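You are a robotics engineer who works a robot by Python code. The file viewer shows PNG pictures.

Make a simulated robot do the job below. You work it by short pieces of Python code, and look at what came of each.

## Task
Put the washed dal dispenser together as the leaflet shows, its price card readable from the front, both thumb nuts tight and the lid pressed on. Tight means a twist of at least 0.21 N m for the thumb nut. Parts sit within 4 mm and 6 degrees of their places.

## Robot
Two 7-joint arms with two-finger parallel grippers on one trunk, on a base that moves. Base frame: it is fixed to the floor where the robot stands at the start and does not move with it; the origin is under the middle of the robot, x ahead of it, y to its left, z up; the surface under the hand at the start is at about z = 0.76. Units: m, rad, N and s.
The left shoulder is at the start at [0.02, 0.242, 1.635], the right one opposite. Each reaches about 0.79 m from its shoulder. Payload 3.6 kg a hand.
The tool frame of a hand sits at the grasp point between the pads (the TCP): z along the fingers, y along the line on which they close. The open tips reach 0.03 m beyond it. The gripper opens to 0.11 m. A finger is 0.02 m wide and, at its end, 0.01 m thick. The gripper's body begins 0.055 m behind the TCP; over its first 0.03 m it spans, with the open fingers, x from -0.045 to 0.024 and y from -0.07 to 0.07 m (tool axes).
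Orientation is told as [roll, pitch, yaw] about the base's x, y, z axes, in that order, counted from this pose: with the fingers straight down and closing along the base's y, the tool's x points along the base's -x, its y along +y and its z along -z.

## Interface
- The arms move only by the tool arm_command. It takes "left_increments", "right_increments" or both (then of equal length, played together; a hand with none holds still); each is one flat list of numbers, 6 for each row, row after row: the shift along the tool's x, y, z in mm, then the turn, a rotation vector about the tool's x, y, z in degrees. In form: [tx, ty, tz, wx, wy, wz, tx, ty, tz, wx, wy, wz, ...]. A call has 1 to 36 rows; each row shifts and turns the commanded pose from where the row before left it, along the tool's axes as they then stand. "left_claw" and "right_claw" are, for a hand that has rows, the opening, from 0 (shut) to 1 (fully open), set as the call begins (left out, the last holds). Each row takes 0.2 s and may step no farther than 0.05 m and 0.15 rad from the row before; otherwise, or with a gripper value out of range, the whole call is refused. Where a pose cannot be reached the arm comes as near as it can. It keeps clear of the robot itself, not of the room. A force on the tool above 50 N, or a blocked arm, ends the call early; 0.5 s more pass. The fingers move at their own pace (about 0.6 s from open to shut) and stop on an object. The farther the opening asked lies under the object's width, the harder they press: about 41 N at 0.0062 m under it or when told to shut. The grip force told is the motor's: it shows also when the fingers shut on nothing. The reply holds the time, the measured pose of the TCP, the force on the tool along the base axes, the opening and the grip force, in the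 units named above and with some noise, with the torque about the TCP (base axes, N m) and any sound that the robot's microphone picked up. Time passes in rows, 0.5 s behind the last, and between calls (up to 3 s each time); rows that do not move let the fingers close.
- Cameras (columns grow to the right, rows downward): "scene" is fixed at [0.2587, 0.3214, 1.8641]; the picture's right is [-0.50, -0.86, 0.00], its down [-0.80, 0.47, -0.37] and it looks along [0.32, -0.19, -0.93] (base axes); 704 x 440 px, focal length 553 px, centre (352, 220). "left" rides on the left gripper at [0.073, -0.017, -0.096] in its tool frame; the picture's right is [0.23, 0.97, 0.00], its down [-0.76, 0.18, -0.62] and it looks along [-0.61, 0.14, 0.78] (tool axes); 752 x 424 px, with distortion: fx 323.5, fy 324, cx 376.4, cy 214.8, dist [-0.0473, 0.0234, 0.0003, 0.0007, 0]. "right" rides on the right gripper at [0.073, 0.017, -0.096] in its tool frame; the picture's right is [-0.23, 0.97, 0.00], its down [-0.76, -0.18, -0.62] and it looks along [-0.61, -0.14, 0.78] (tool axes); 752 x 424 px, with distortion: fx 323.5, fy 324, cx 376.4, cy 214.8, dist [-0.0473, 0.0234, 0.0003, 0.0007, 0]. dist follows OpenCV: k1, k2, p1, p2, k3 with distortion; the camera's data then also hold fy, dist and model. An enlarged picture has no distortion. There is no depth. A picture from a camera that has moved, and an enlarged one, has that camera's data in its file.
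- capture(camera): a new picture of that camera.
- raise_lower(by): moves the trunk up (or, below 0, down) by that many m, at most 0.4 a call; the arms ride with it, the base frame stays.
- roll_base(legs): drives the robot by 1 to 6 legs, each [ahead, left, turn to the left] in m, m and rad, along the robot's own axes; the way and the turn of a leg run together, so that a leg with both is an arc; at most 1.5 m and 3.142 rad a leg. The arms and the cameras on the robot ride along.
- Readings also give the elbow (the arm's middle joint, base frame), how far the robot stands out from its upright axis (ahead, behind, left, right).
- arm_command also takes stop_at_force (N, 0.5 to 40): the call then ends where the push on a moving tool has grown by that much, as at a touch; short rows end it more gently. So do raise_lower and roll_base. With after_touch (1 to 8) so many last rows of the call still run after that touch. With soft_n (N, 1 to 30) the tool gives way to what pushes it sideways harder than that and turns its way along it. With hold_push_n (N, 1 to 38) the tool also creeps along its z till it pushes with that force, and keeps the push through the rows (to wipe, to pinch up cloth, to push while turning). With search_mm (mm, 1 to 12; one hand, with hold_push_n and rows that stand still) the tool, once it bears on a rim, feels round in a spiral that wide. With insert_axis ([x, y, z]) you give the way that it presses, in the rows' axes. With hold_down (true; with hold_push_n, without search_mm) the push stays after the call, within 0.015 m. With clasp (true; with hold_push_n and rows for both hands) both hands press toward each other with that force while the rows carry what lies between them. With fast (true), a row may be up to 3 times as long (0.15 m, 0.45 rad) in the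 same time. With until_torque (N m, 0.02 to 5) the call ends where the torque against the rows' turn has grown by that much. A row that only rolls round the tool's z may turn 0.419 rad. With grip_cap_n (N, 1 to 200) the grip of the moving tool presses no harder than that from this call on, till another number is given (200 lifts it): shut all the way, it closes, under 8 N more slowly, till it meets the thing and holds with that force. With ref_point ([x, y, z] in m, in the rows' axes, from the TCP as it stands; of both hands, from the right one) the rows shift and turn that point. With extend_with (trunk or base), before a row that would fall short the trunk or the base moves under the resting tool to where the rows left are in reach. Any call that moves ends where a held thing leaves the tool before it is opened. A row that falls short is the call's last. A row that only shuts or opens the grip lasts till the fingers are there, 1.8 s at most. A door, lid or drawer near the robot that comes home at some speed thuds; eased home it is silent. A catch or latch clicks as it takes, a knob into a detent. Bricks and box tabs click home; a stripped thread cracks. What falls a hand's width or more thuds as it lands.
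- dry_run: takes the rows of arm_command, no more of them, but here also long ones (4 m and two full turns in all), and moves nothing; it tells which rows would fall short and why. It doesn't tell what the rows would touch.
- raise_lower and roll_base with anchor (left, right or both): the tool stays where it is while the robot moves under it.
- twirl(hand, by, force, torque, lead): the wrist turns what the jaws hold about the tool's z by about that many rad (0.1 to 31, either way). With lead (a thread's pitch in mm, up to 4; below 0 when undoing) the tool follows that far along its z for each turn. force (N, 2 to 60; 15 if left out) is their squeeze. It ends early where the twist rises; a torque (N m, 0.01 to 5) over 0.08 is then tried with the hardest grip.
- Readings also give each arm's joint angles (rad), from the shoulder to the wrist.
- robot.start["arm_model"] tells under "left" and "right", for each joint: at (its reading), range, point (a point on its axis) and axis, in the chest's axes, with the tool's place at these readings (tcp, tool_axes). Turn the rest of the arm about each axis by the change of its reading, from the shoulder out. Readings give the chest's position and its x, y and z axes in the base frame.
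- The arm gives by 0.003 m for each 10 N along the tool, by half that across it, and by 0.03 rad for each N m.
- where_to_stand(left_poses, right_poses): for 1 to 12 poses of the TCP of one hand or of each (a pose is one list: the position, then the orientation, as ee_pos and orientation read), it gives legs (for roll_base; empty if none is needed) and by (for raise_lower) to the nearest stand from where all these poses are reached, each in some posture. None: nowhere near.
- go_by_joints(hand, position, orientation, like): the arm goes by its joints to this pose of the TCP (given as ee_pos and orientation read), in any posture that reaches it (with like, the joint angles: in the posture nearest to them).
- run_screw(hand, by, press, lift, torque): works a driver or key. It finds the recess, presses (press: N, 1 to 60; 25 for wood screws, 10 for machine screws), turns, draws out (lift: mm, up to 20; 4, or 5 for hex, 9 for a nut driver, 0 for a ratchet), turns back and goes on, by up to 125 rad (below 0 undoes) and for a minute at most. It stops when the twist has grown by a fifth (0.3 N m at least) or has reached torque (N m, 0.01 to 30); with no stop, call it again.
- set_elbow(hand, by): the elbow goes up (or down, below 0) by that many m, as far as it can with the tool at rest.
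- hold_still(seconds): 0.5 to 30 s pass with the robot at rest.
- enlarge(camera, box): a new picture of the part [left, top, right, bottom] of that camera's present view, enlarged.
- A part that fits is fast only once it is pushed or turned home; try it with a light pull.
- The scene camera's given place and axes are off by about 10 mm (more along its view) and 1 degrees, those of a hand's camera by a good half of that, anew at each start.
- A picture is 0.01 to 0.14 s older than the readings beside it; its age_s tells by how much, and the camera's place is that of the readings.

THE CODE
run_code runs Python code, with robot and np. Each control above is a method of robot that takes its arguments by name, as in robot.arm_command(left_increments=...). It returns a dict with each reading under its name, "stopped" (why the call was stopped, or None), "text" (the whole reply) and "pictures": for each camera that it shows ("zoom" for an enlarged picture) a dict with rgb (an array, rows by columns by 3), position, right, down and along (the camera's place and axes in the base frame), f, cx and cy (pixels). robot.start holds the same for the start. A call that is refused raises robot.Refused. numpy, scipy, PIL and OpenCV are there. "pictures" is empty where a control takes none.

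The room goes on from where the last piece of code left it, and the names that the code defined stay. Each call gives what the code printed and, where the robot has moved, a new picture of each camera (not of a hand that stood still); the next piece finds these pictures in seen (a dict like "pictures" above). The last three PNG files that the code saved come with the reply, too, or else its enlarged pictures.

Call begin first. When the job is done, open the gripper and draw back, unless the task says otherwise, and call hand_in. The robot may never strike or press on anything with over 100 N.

Request:
begin()

```text
The code runs in /workdir/runs/start0.
time_s: 0.0
left_ee_pos: [0.3881, 0.1361, 1.1497]
left_orientation: [0.001, 0.001, 0.0]
left_force: [-0.8, 0.2, 0.5]
left_torque: [0.01, 0.0, 0.0]
left_grip_width: 0.1096
left_grasp_force: 0.1
left_joint angles: [0.197, -0.075, -0.253, 1.475, 0.682, -2.079, 0.965]
left_elbow: [0.1116, 0.2121, 1.3339]
right_ee_pos: [0.3854, -0.1461, 1.1355]
right_orientation: [-0.002, -0.001, 0.0]
right_force: [0.8, -0.5, -0.4]
right_torque: [-0.03, -0.01, 0.0]
right_grip_width: 0.1098
right_grasp_force: 0.1
right_joint angles: [0.173, -0.103, -0.187, 1.454, 0.602, -2.016, 0.867]
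right_elbow: [0.1008, -0.2044, 1.3349]
trunk travel left (down, up): [-0.748, 0.015]
robot x, y, heading: [-0.0011, -0.0005, -0.003]
stands out: [0.447, 0.286, 0.299, 0.3]
chest position: [0.001, -0.0006, 1.6343]
chest axes: [[1.0, 0.0, 0.0], [0.0, 1.0, 0.0], [0.0, 0.0, 1.0]]
at 0 s; pictures: scene, right, left
```

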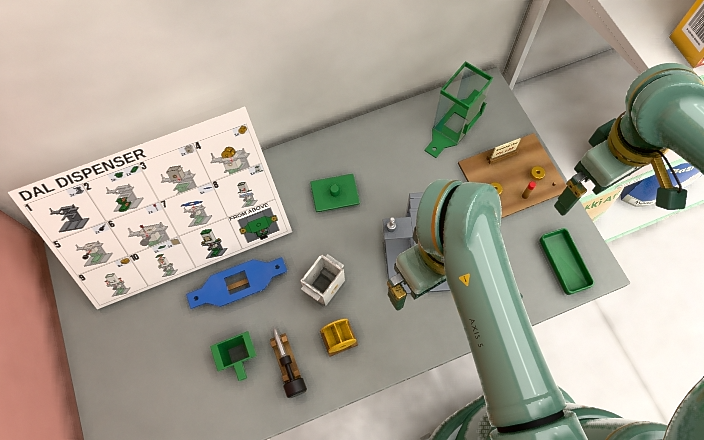

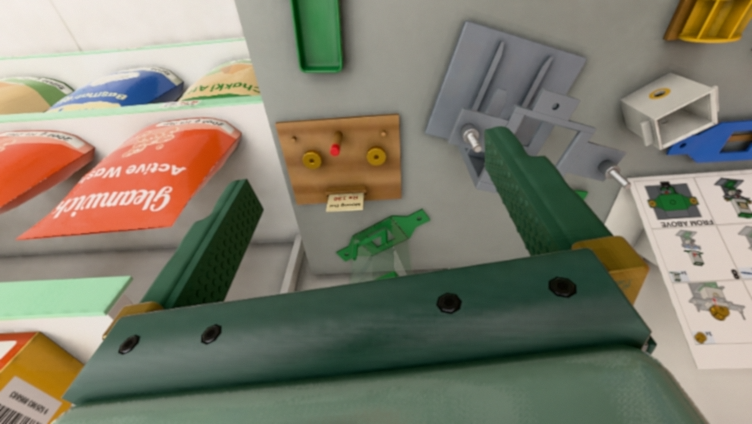

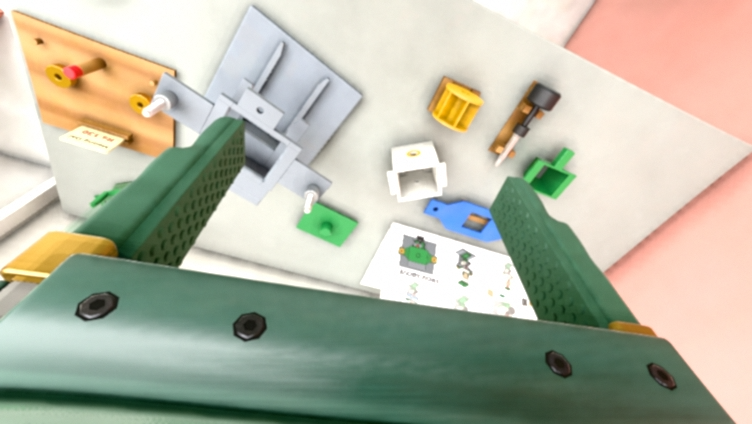

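```python
from PIL import Image
import os
print(os.getcwd())
def sv(p,name):
    Image.fromarray(np.asarray(p['rgb']).astype(np.uint8)).save(name)
r=robot.enlarge(camera='scene',box=[0,100,300,315])
print(r['text'])
sv(r['pictures']['zoom'],'z0.png')
print(r['pictures']['zoom']['rgb'].shape)
print(robot.start.keys())
print(robot.start['arm_model'])
```

```text
/workdir/runs/start0
2.05 times; it has an f, cx and cy of its own
(440, 704, 3)
dict_keys(['stopped', 'text', 'time_s', 'left_ee_pos', 'left_orientation', 'left_force', 'left_torque', 'left_grip_width', 'left_grasp_force', 'left_joint angles', 'left_elbow', 'right_ee_pos', 'right_orientation', 'right_force', 'right_torque', 'right_grip_width', 'right_grasp_force', 'right_joint angles', 'right_elbow', 'trunk travel left (down, up)', 'robot x, y, heading', 'stands out', 'chest position', 'chest axes', 'pictures', 'arm_model'])
{'left': {'at': [0.19757, -0.0754, -0.25255, 1.47533, 0.68277, -2.07921, 0.96499], 'range': [[-1.15192, 2.96706], [-0.40143, 2.56563], [-2.56563, 2.56563], [0.03491, 2.51327], [-2.86234, 2.86234], [-2.86234, 2.86234], [-3.00197, 3.00197]], 'point': [[0.0195, 0.1737, 0.0003], [0.0195, 0.2417, 0.0003], [0.0379, 0.2347, -0.0913], [0.1082, 0.2109, -0.2987], [0.1998, 0.1859, -0.3171], [0.3878, 0.1359, -0.2947], [0.3878, 0.1359, -0.3497]], 'axis': [[0.0, -1.0, 0.0], [0.9805, 0.0, 0.1965], [-0.1959, 0.0754, 0.9777], [-0.2593, -0.9655, 0.0224], [-0.9601, 0.2552, -0.1145], [-0.7117, -0.493, 0.5005], [0.0004, 0.0001, 1.0]], 'slides': [False, False, False, False, False, False, False], 'tcp': [0.3877, 0.1359, -0.4847], 'tool_axes': [[-1.0, 0.0001, 0.0004], [0.0001, 1.0, -0.0001], [-0.0004, -0.0001, -1.0]]}, 'right': {'at': [0.17226, -0.10315, -0.18658, 1.45421, 0.60196, -2.01551, 0.86691], 'range': [[-1.15192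, 2.96706], [-0.40143, 2.56563], [-2.56563, 2.56563], [0.03491, 2.51327], [-2.86234, 2.86234], [-2.86234, 2.86234], [-3.00197, 3.00197]], 'point': [[0.0195, -0.1737, 0.0003], [0.0195, -0.2417, 0.0003], [0.0355, -0.2321, -0.0915], [0.1009, -0.2042, -0.3], [0.1927, -0.1838, -0.3224], [0.3843, -0.1456, -0.3082], [0.3843, -0.1456, -0.3632]], 'axis': [[0.0, -1.0, 0.0], [-0.9852, 0.0, -0.1716], [0.1707, 0.103, -0.9799], [0.2001, -0.9774, -0.0679], [0.9781, 0.1952, 0.0722], [0.6601, -0.5604, -0.5002], [-0.0002, -0.0001, -1.0]], 'slides': [False, False, False, False, False, False, False], 'tcp': [0.3842, -0.1456, -0.4982], 'tool_axes': [[-1.0, -0.0001, 0.0002], [-0.0001, 1.0, -0.0001], [-0.0002, -0.0001, -1.0]]}}
at 0 s; pictures: z0.png
```

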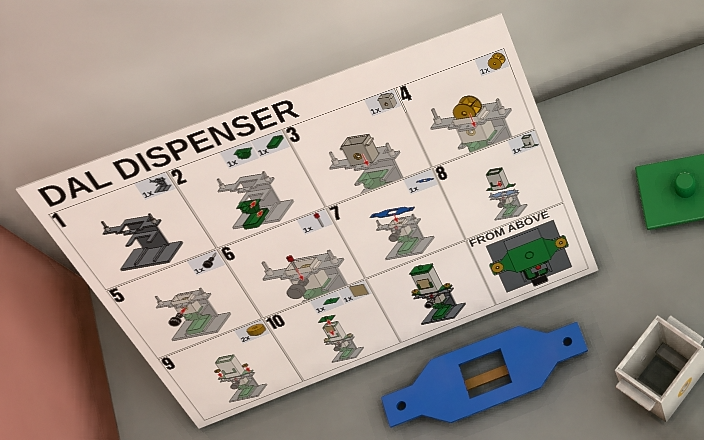

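```python
def zoom(cam,box,name):
    r=robot.enlarge(camera=cam,box=box)
    p=r['pictures']['zoom']; sv(p,name); return p
def z6(cx,cy,name,w=117):
    h=w*440/704
    return zoom('scene',[cx-w/2,cy-h/2,cx+w/2,cy+h/2],name)
ims=[]
for (cx,cy) in [(70,212),(125,193),(182,174),(232,153),(95,250),(150,232),(200,210),(248,190),(118,285),(170,262),(213,242),(258,222)]:
    p=z6(cx,cy,'tmp.png',w=100)
    ims.append(np.asarray(p['rgb']).astype(np.uint8))
os.remove('tmp.png')
for k in range(3):
    a=np.vstack([np.hstack(ims[4*k:4*k+2]),np.hstack(ims[4*k+2:4*k+4])])
    Image.fromarray(a).save(f'leaf{k}.png')
```

```text
at 0 s; pictures: leaf0.png, leaf1.png, leaf2.png
```

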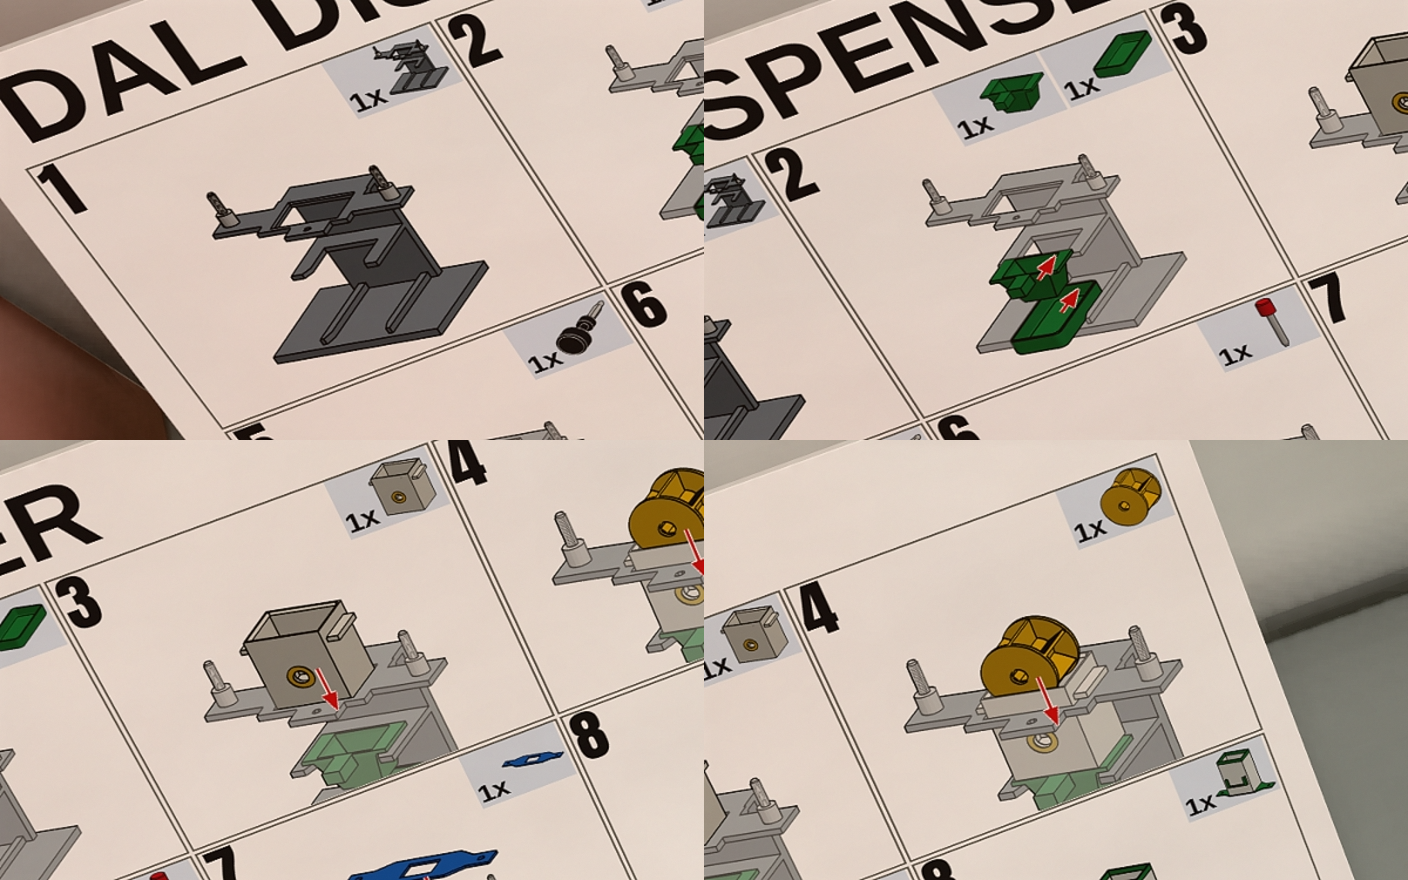

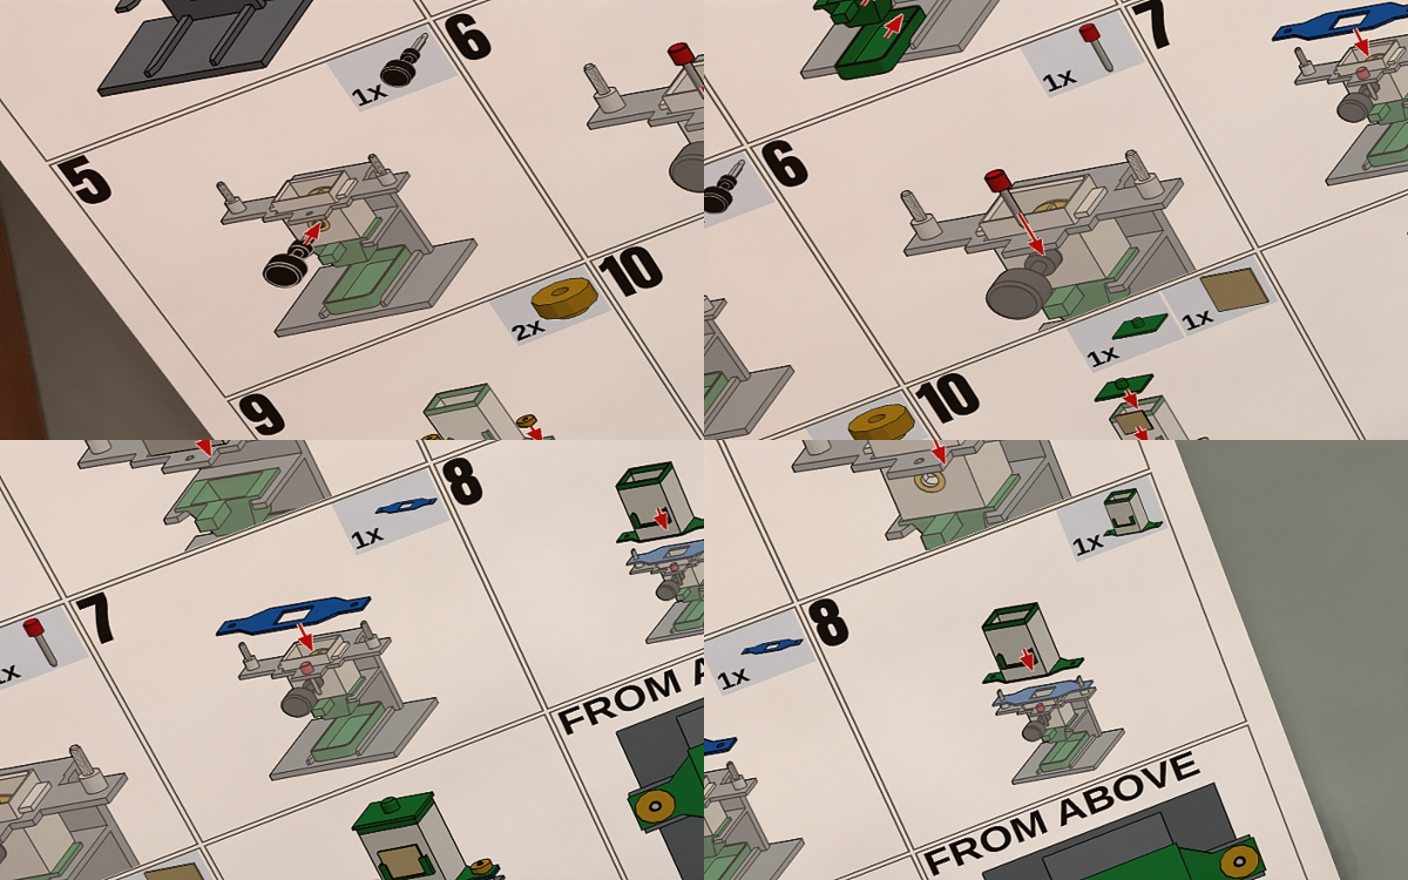

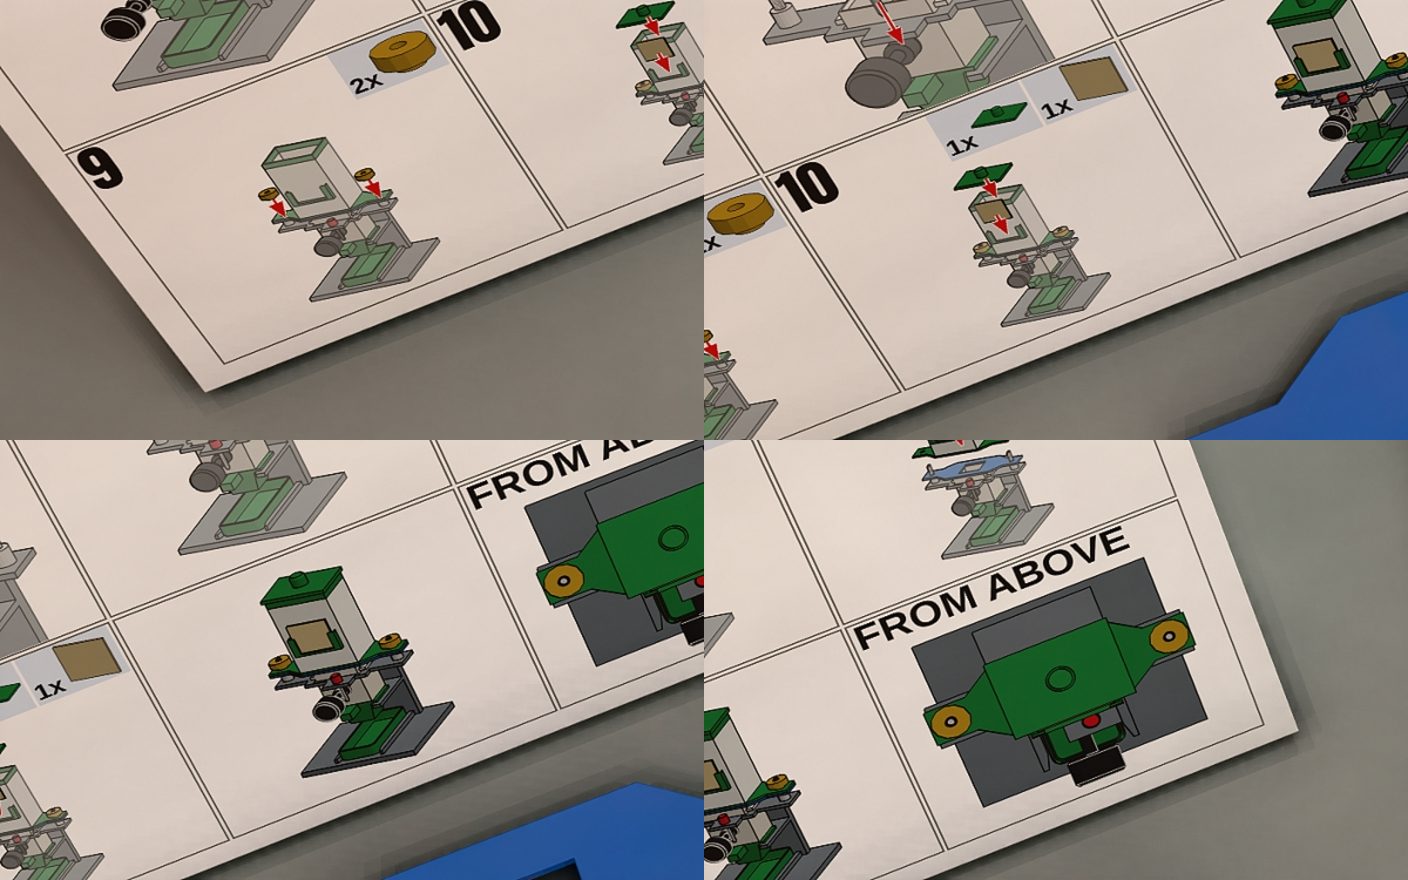

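```python
def multi(cam,specs,name,cols=2):
    ims=[];ps=[]
    for (cx,cy,w) in specs:
        W,H=(704,440) if cam=='scene' else (752,424)
        h=w*H/W
        x0=min(max(cx-w/2,0),W-w); y0=min(max(cy-h/2,0),H-h)
        r=robot.enlarge(camera=cam,box=[x0,y0,x0+w,y0+h]); p=r['pictures']['zoom']
        ims.append(np.asarray(p['rgb']).astype(np.uint8)); ps.append(p)
    while len(ims)%cols: ims.append(np.zeros_like(ims[0]))
    a=np.vstack([np.hstack(ims[i:i+cols]) for i in range(0,len(ims),cols)])
    Image.fromarray(a).save(name); return ps
ps=multi('scene',[(235,355,110),(289,362,130),(338,336,100),(324,278,110)],'a.png')
ps=multi('scene',[(237,283,130),(335,193,100),(460,110,170),(510,172,130)],'b.png')
print({k:(v if k!='rgb' else v.shape) for k,v in ps[0].items()})
print({k:(v if k!='rgb' else v.shape) for k,v in robot.start['pictures']['left'].items()})
ps=multi('right',[(530,110,260),(340,160,200),(385,240,160),(320,50,160)],'c.png')
```

```text
{'position': array([0.2587, 0.3214, 1.8641]), 'right': array([-0.5021, -0.8648,  0.    ]), 'down': array([-0.8018,  0.4655, -0.3748]), 'along': array([ 0.3241, -0.1882, -0.9271]), 'f': 2997.1, 'cx': 974.8, 'cy': -121.2, 'age_s': 0.045, 'rgb': (440, 704, 3)}
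{'position': array([0.3156, 0.1176, 1.2451]), 'right': array([-2.275e-01,  9.738e-01, -2.000e-04]), 'down': array([0.7617, 0.1781, 0.6229]), 'along': array([ 0.6066,  0.1414, -0.7823]), 'f': 323.5, 'cx': 376.4, 'cy': 214.8, 'fy': 324.0, 'dist': array([-0.0473,  0.0234,  0.0003,  0.0007,  0.    ]), 'model': 'radial', 'age_s': 0.036, 'rgb': (424, 752, 3)}
at 0 s; pictures: a.png, b.png, c.png
```

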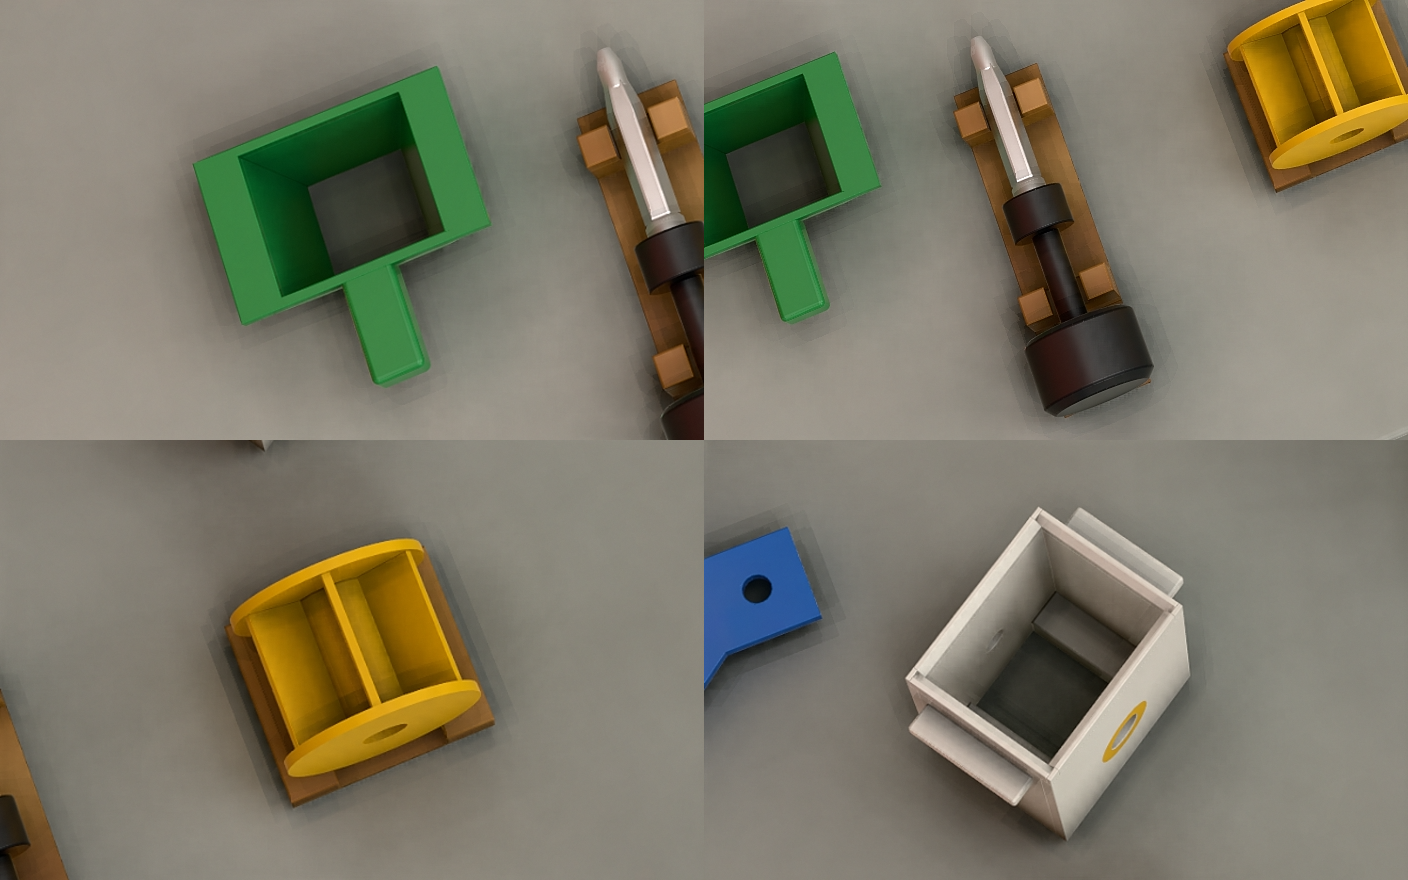

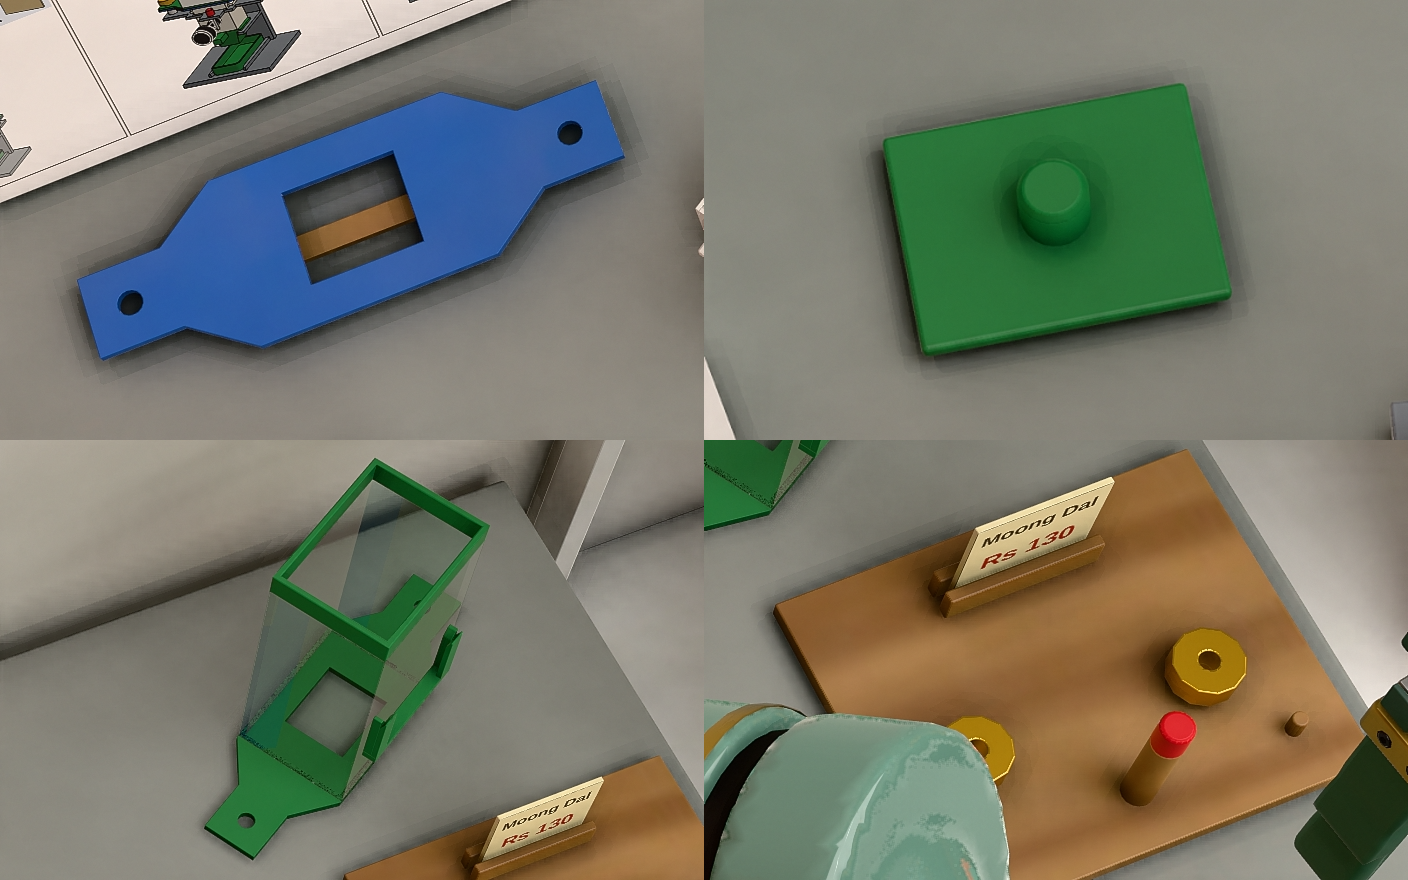

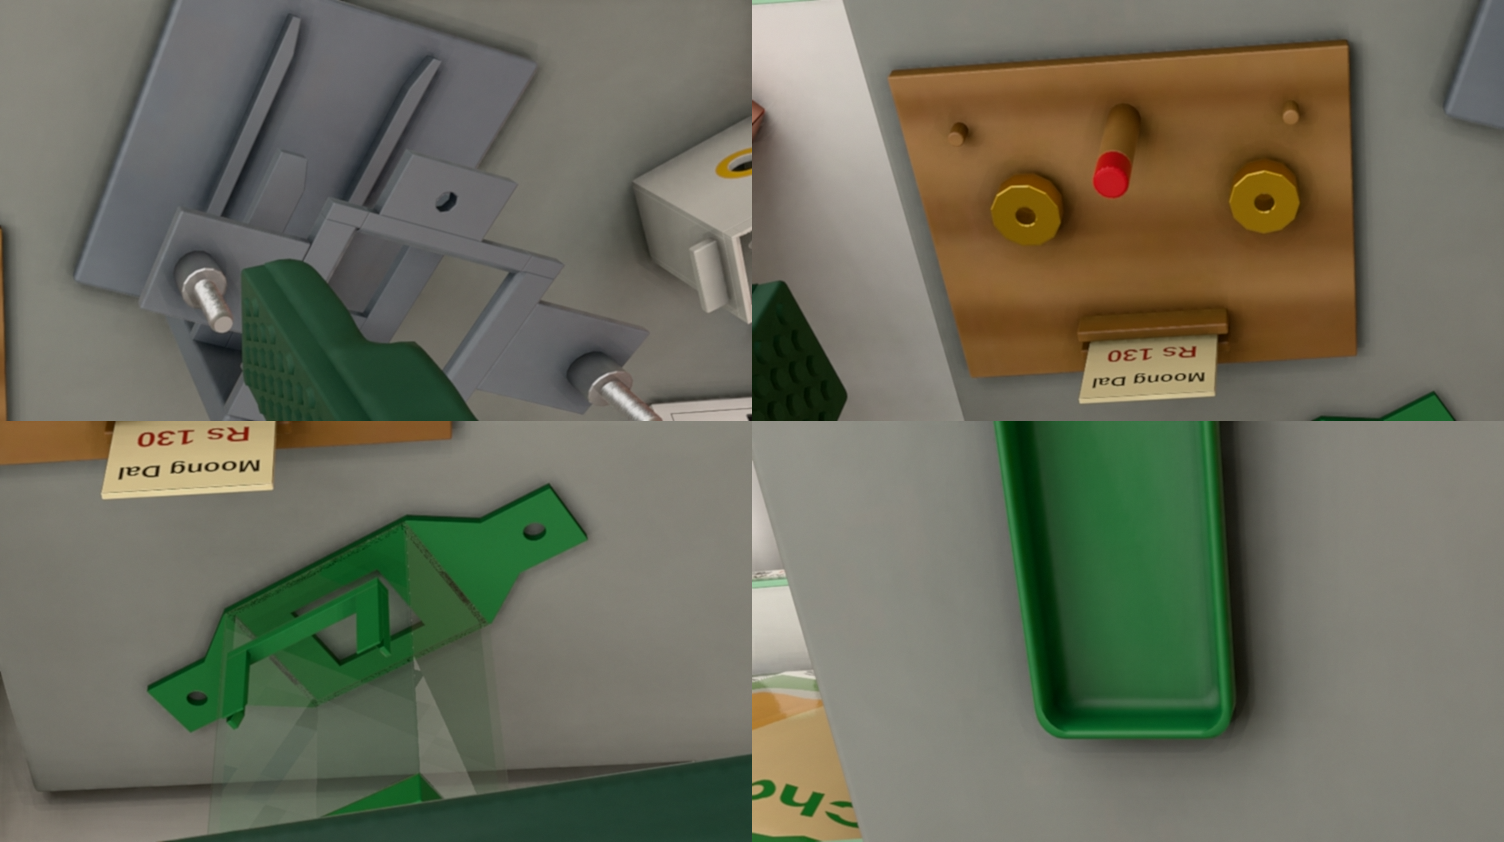

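```python
lib = r'''
import numpy as np, cv2, pickle, os
from PIL import Image, ImageDraw
from scipy.spatial.transform import Rotation as Rot
from scipy.optimize import least_squares
np.set_printoptions(precision=4,suppress=True,linewidth=160)
R0=np.array([[-1,0,0],[0,1,0],[0,0,-1.]])
def o2R(o): return Rot.from_euler('xyz',o).as_matrix()@R0
def R2o(R): return Rot.from_matrix(R@R0.T).as_euler('xyz')
def Rz(d): return Rot.from_euler('z',d,degrees=True).as_matrix()
def Ry(d): return Rot.from_euler('y',d,degrees=True).as_matrix()
def Rx(d): return Rot.from_euler('x',d,degrees=True).as_matrix()
def A(*a): return np.array(a,float)
def unit(v): v=np.array(v,float); return v/np.linalg.norm(v)
def camR(p):
    M=np.stack([p['right'],p['down'],p['along']],1)
    u,s,vt=np.linalg.svd(M); return u@vt
def Kd(p):
    K=np.array([[p['f'],0,p['cx']],[0,p.get('fy',p['f']),p['cy']],[0,0,1.]])
    d=np.array(p['dist'],float) if 'dist' in p else np.zeros(5)
    return K,d
def ray(p,uv):
    K,d=Kd(p)
    n=cv2.undistortPoints(np.array([[uv]],float),K,d)[0,0]
    v=camR(p)@np.array([n[0],n[1],1]); return np.array(p['position']),v/np.linalg.norm(v)
def onz(p,uv,z):
    o,v=ray(p,uv); return o+v*(z-o[2])/v[2]
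def onplane(p,uv,P0,n):
    o,v=ray(p,uv); return o+v*np.dot(P0-o,n)/np.dot(v,n)
def proj(p,X):
    X=np.atleast_2d(X); K,d=Kd(p)
    Xc=(X-np.array(p['position']))@camR(p)
    uv,_=cv2.projectPoints(Xc,np.zeros(3),np.zeros(3),K,d); return uv[:,0,:]
def tri(obs):
    Aa=np.zeros((3,3));b=np.zeros(3)
    for p,uv in obs:
        o,v=ray(p,uv); M=np.eye(3)-np.outer(v,v); Aa+=M;b+=M@o
    X=np.linalg.solve(Aa,b)
    res=[]
    for p,uv in obs:
        o,v=ray(p,uv); M=np.eye(3)-np.outer(v,v); res.append(np.linalg.norm(M@(X-o))*1000)
    return X,np.round(res,2)
'''
open('lib1.py','w').write(lib); exec(lib)
S0=robot.start['pictures']['scene']
for n,uv,z in [('chute',(234,350),0.80),('shaft',(288,362),0.78),('rotor',(338,336),0.80),('housing',(324,277),0.82),('plate',(237,282),0.775),('lid',(334,192),0.77),('hopper',(449,130),0.765),('board',(510,175),0.77),('tray',(567,262),0.775),('stud',(392,221),0.95),('tableBR',(629,284),0.76),('tableTR',(497,69),0.76),('tablefront',(280,433),0.76),('leafBL',(100,309),0.76),('leafBR',(292,232),0.76)]:
    print(n,onz(S0,uv,z))
L0=robot.start['pictures']['left'];Rr0=robot.start['pictures']['right']
print(tri([(L0,(308,210)),(Rr0,(627,185)),(S0,(391,219))]))
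print(tri([(L0,(145,114)),(Rr0,(477,149))]))
print(tri([(L0,(252,5)),(Rr0,(466,21))]))
print(tri([(L0,(362,96)),(Rr0,(586,57))]))
print(tri([(L0,(260,110)),(Rr0,(555,106))]))
```

```text
chute [0.5132 0.432  0.8   ]
shaft [0.4456 0.3545 0.78  ]
rotor [0.4373 0.2487 0.8   ]
housing [0.5473 0.2171 0.82  ]
plate [0.6393 0.3705 0.775 ]
lid [0.7177 0.1002 0.77  ]
hopper [ 0.7238 -0.2058  0.765 ]
board [ 0.5588 -0.2557  0.77  ]
tray [ 0.3364 -0.2358  0.775 ]
stud [0.5408 0.0752 0.95  ]
tableBR [ 0.236 -0.324  0.76 ]
tableTR [ 0.8093 -0.4038  0.76  ]
tablefront [0.342  0.4281 0.76  ]
leafBL [0.7326 0.635  0.76  ]
leafBR [0.6851 0.2218 0.76  ]
(array([0.5452, 0.0837, 0.9592]), array([9.86, 3.85, 7.09]))
(array([ 0.473 , -0.0688,  0.954 ]), array([0.15, 0.15]))
(array([ 0.3969, -0.0305,  0.7531]), array([2.05, 2.05]))
(array([0.4816, 0.1334, 0.7452]), array([0.24, 0.24]))
(array([0.469 , 0.0236, 0.9036]), array([0.78, 0.78]))
at 0 s; pictures: none, as the robot has not moved
```

```python
import time
lib2 = r'''
ST={}
def upd(r):
    for k,v in r.items():
        if k not in('pictures','text'): ST[k]=v
    return r
def pose(h): return np.array(ST[h+'_ee_pos'],float), o2R(ST[h+'_orientation'])
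def rows_between(p0,Ra,p1,Rb,step=0.035,rstep=0.11,n=None):
    rv=Rot.from_matrix(Ra.T@Rb).as_rotvec()
    d=p1-p0
    if n is None: n=max(1,int(np.ceil(np.linalg.norm(d)/step-1e-9)),int(np.ceil(np.linalg.norm(rv)/rstep-1e-9)))
    rows=[];R=Ra.copy();dR=Rot.from_rotvec(rv/n).as_matrix()
    for i in range(n):
        rows.append(list(R.T@d/n*1000)+list(np.degrees(rv/n))); R=R@dR
    return rows
def cmd(h,rows,claw=None,**kw):
    a={h+'_increments':[float(x) for r in rows for x in r]}
    if claw is not None: a[h+'_claw']=float(claw)
    a.update(kw)
    return upd(robot.arm_command(**a))
def show(h,r=None):
    p,R=pose(h)
    print(h,'p',p,'o',np.round(np.degrees(ST[h+'_orientation']),2),'F',ST[h+'_force'],'T',ST[h+'_torque'],'w',ST[h+'_grip_width'],'gf',ST[h+'_grasp_force'],'stop',None if r is None else r['stopped'])
    if r is not None:
        for l in r['text'].split('\n'):
            if not any(l.startswith(s) for s in('time_s','left_','right_','trunk','robot x','stands','chest')): print('   >',l)
def dry(h,p1,Rb=None,via=()):
    p0,Ra=pose(h); rows=[]
    for (p,R) in list(via)+[(p1,Rb)]:
        R=Ra if R is None else R
        rows+=rows_between(p0,Ra,np.array(p,float),R,step=0.1,rstep=0.3); p0=np.array(p,float);Ra=R
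    r=robot.dry_run(**{h+'_increments':[float(x) for r in rows for x in r]})
    return r['text']
def move(h,p1=None,Rb=None,claw=None,step=0.035,rstep=0.11,fix=0,quiet=False,pad=0,**kw):
    p0,Ra=pose(h)
    p1=p0 if p1 is None else np.array(p1,float); Rb=Ra if Rb is None else Rb
    rows=rows_between(p0,Ra,p1,Rb,step,rstep)+[[0]*6]*pad
    for i in range(0,len(rows),36):
        r=cmd(h,rows[i:i+36],claw,**kw)
        if r['stopped']: break
    for k in range(fix):
        if r['stopped']: break
        p0,Ra=pose(h)
        e=np.linalg.norm(p1-p0); er=np.linalg.norm(Rot.from_matrix(Ra.T@Rb).as_rotvec())
        if e<0.0004 and er<0.003: break
        if e>0.012 or er>0.06: print('far off',e,er); break
        r=cmd(h,rows_between(p0,Ra,p1,Rb)+[[0]*6])
    if not quiet or r['stopped']: show(h,r)
    return r
def rel(h,d,**kw):
    return move(h,pose(h)[0]+np.array(d,float),None,**kw)
def grip(h,claw,n=2,**kw):
    r=cmd(h,[[0]*6]*n,claw,**kw); show(h,r); return r
def cap(cam):
    r=robot.capture(camera=cam); return r['pictures'][cam]
def still(t=0.5):
    return upd(robot.hold_still(seconds=t))
'''
open('lib2.py','w').write(lib2); exec(lib2)
upd(robot.start)
print(dry('left',A(0.33,0.36,1.16),R0))
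print(dry('right',A(0.33,-0.30,1.16),R0))
r=move('right',A(0.33,-0.30,1.16),R0)
print(r['text'])
r=move('left',A(0.28,0.45,1.16),R0)
```

```text
every row is in reach
every row is in reach
right p [ 0.3299 -0.2988  1.1601] o [-0.11 -0.06  0.  ] F [-0.9, -0.1, 0.4] T [0.0, -0.01, 0.01] w 0.1098 gf 0.0 stop None
   > right joints allow a turn about the tool's z of: [0.698, -4.189]
time_s: 1.6
left_ee_pos: [0.3891, 0.1359, 1.149]
left_orientation: [0.001, 0.002, 0.0]
left_force: [-0.1, 0.3, 0.7]
left_torque: [-0.01, 0.03, 0.0]
left_grip_width: 0.1096
left_grasp_force: 0.1
left_joint angles: [0.199, -0.075, -0.253, 1.473, 0.682, -2.079, 0.965]
left_elbow: [0.1116, 0.2121, 1.3339]
right_ee_pos: [0.3299, -0.2988, 1.1601]
right_orientation: [-0.002, -0.001, 0.0]
right_force: [-0.9, -0.1, 0.4]
right_torque: [0.0, -0.01, 0.01]
right_grip_width: 0.1098
right_grasp_force: 0.0
right_joint angles: [-0.023, 0.091, 0.101, 1.777, 0.869, -2.199, 0.693]
right_elbow: [0.0399, -0.2753, 1.3225]
right joints allow a turn about the tool's z of: [0.698, -4.189]
trunk travel left (down, up): [-0.748, 0.015]
robot x, y, heading: [-0.0011, -0.0005, -0.003]
stands out: [0.448, 0.286, 0.3, 0.369]
chest position: [-0.0005, 0.0012, 1.6346]
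chest axes: [[1.0, 0.0, -0.0002], [0.0, 1.0, -0.0004], [0.0002, 0.0004, 1.0]]
left p [0.2798 0.4498 1.1609] o [0.06 0.06 0.  ] F [-0.2, 0.5, -0.3] T [0.0, 0.0, -0.01] w 0.1096 gf 0.0 stop None
   > left joints allow a turn about the tool's z of: [3.665, -2.793]
at 4 s; pictures: scene, right, left
```

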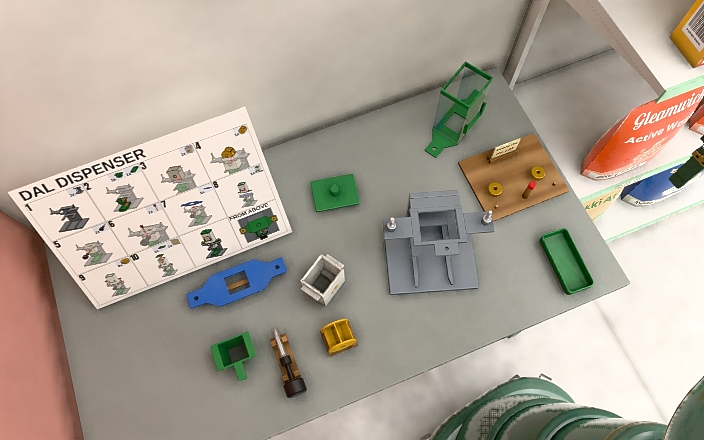

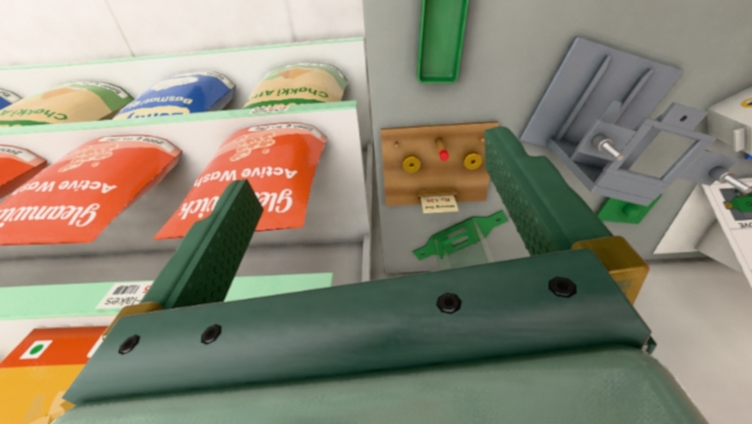

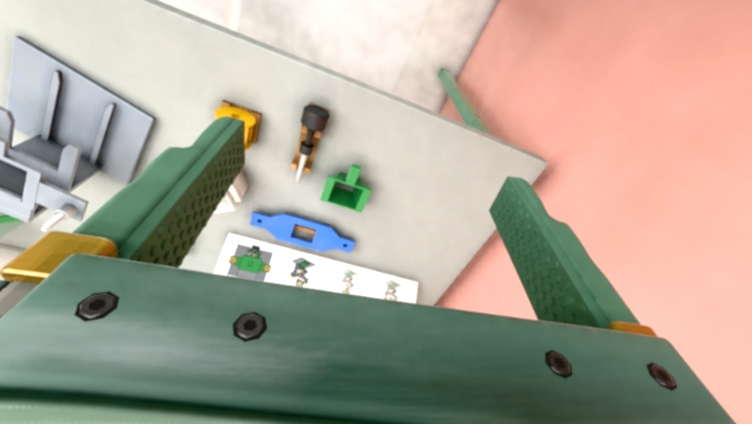

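```python
ps_s1=multi('scene',[(438,242,190),(440,225,118),(435,268,118),(567,262,120)],'a.png')
ps_s2=multi('scene',[(512,175,120),(460,85,100),(455,130,100),(505,150,60)],'b.png')
```

```text
at 4 s; pictures: a.png, b.png
```

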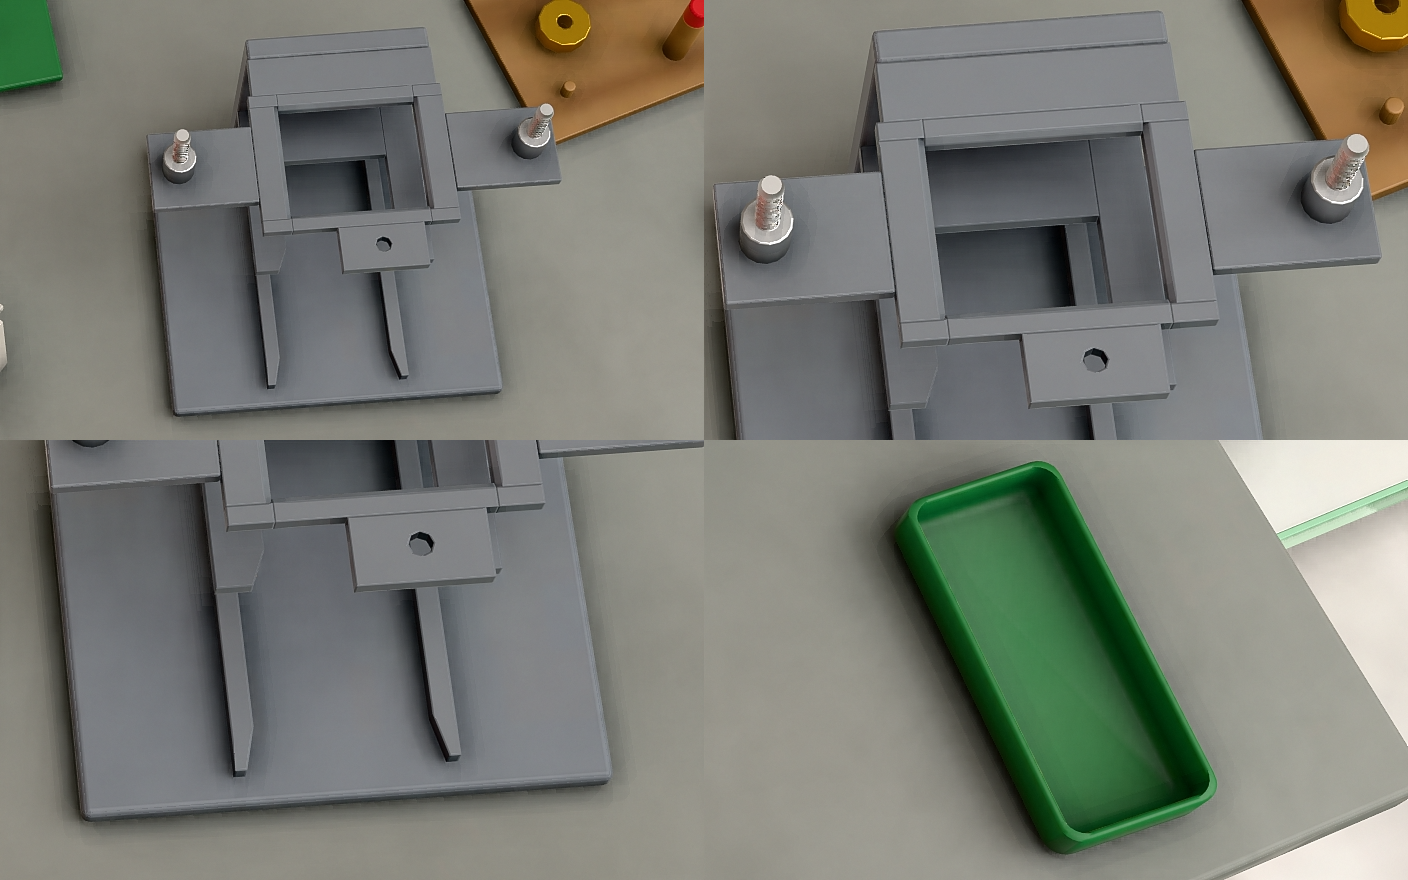

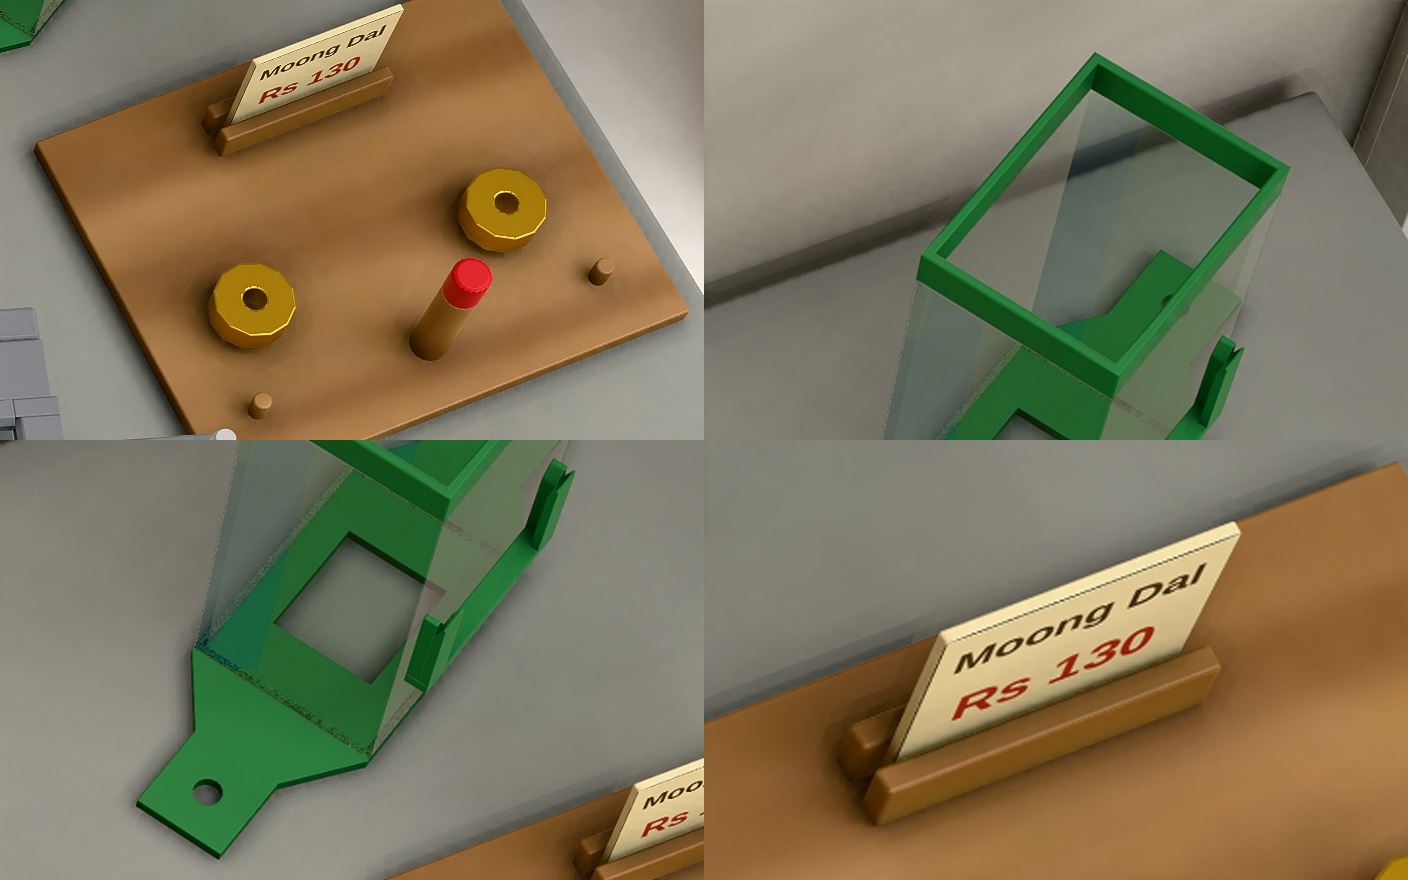

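```python
t=time.time()
for i in range(6):
    r=still(0.5)
    p=cap('left')
    print(r['left_ee_pos'],r['left_orientation'],r['right_ee_pos'],r['right_orientation'],r['chest position'],r['robot x, y, heading'],p['position'],p['along'],r['left_force'])
print(time.time()-t)
t=time.time()
for i in range(4):
    r=robot.enlarge(camera='left',box=[250,80,375,150]); p=r['pictures']['zoom']; print(p['position'],p['along'],p['f'],p['cx'],p['cy'],p['rgb'].shape, r['text'])
print(time.time()-t)
print(r.keys())
```

```text
[0.2796, 0.4501, 1.1607] [0.001, 0.002, 0.0] [0.3287, -0.2987, 1.1604] [-0.002, -0.001, 0.0] [0.0016, 0.0001, 1.6337] [-0.0011, -0.0005, -0.003] [0.2057 0.4318 1.2569] [ 0.6049  0.1423 -0.7835] [-0.6, -1.1, 0.4]
[0.2796, 0.4501, 1.1607] [0.001, 0.001, 0.0] [0.3287, -0.2986, 1.1604] [-0.002, -0.001, 0.0] [0.0003, 0.0008, 1.6347] [-0.0011, -0.0005, -0.003] [0.2057 0.4318 1.2569] [ 0.605   0.1421 -0.7835] [-0.5, 0.0, 1.1]
[0.2796, 0.4501, 1.1607] [0.001, 0.001, 0.0] [0.3287, -0.2986, 1.1604] [-0.002, -0.001, 0.0] [0.0003, 0.0008, 1.6347] [-0.0011, -0.0005, -0.003] [0.2057 0.4318 1.2569] [ 0.605   0.1421 -0.7835] [-0.4, -0.8, -0.1]
[0.2796, 0.4501, 1.1607] [0.001, 0.001, 0.0] [0.3287, -0.2986, 1.1604] [-0.002, -0.001, 0.0] [0.0003, 0.0008, 1.6347] [-0.0011, -0.0005, -0.003] [0.2057 0.4318 1.2569] [ 0.605   0.1421 -0.7835] [0.7, 1.4, 0.6]
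[0.2796, 0.4501, 1.1607] [0.001, 0.001, 0.0] [0.3287, -0.2987, 1.1604] [-0.002, -0.001, 0.0] [0.0003, 0.0007, 1.6347] [-0.0011, -0.0005, -0.003] [0.2057 0.4318 1.2569] [ 0.605   0.1422 -0.7835] [0.0, 0.6, 0.3]
[0.2796, 0.4501, 1.1607] [0.001, 0.001, 0.0] [0.3287, -0.2987, 1.1604] [-0.002, -0.001, 0.0] [0.0003, 0.0007, 1.6347] [-0.0011, -0.0005, -0.003] [0.2057 0.4317 1.2569] [ 0.605   0.1422 -0.7835] [-0.2, 0.2, 0.0]
10.441109895706177
[0.2057 0.4317 1.2569] [ 0.605   0.1422 -0.7835] 1898.1 756.4 800.8 (421, 752, 3) 5.87 times; it has an f, cx and cy of its own
[0.2057 0.4317 1.2569] [ 0.605   0.1422 -0.7835] 1898.1 756.4 800.8 (421, 752, 3) 5.87 times; it has an f, cx and cy of its own
[0.2057 0.4317 1.2569] [ 0.605   0.1422 -0.7835] 1898.1 756.4 800.8 (421, 752, 3) 5.87 times; it has an f, cx and cy of its own
[0.2057 0.4317 1.2569] [ 0.605   0.1422 -0.7835] 1898.1 756.4 800.8 (421, 752, 3) 5.87 times; it has an f, cx and cy of its own
3.858759880065918
dict_keys(['stopped', 'text', '5.87 times; it has an f, cx and cy of its own', 'pictures'])
at 7 s; pictures: scene, 053_zoom.png, 054_zoom.png, 055_zoom.png
```

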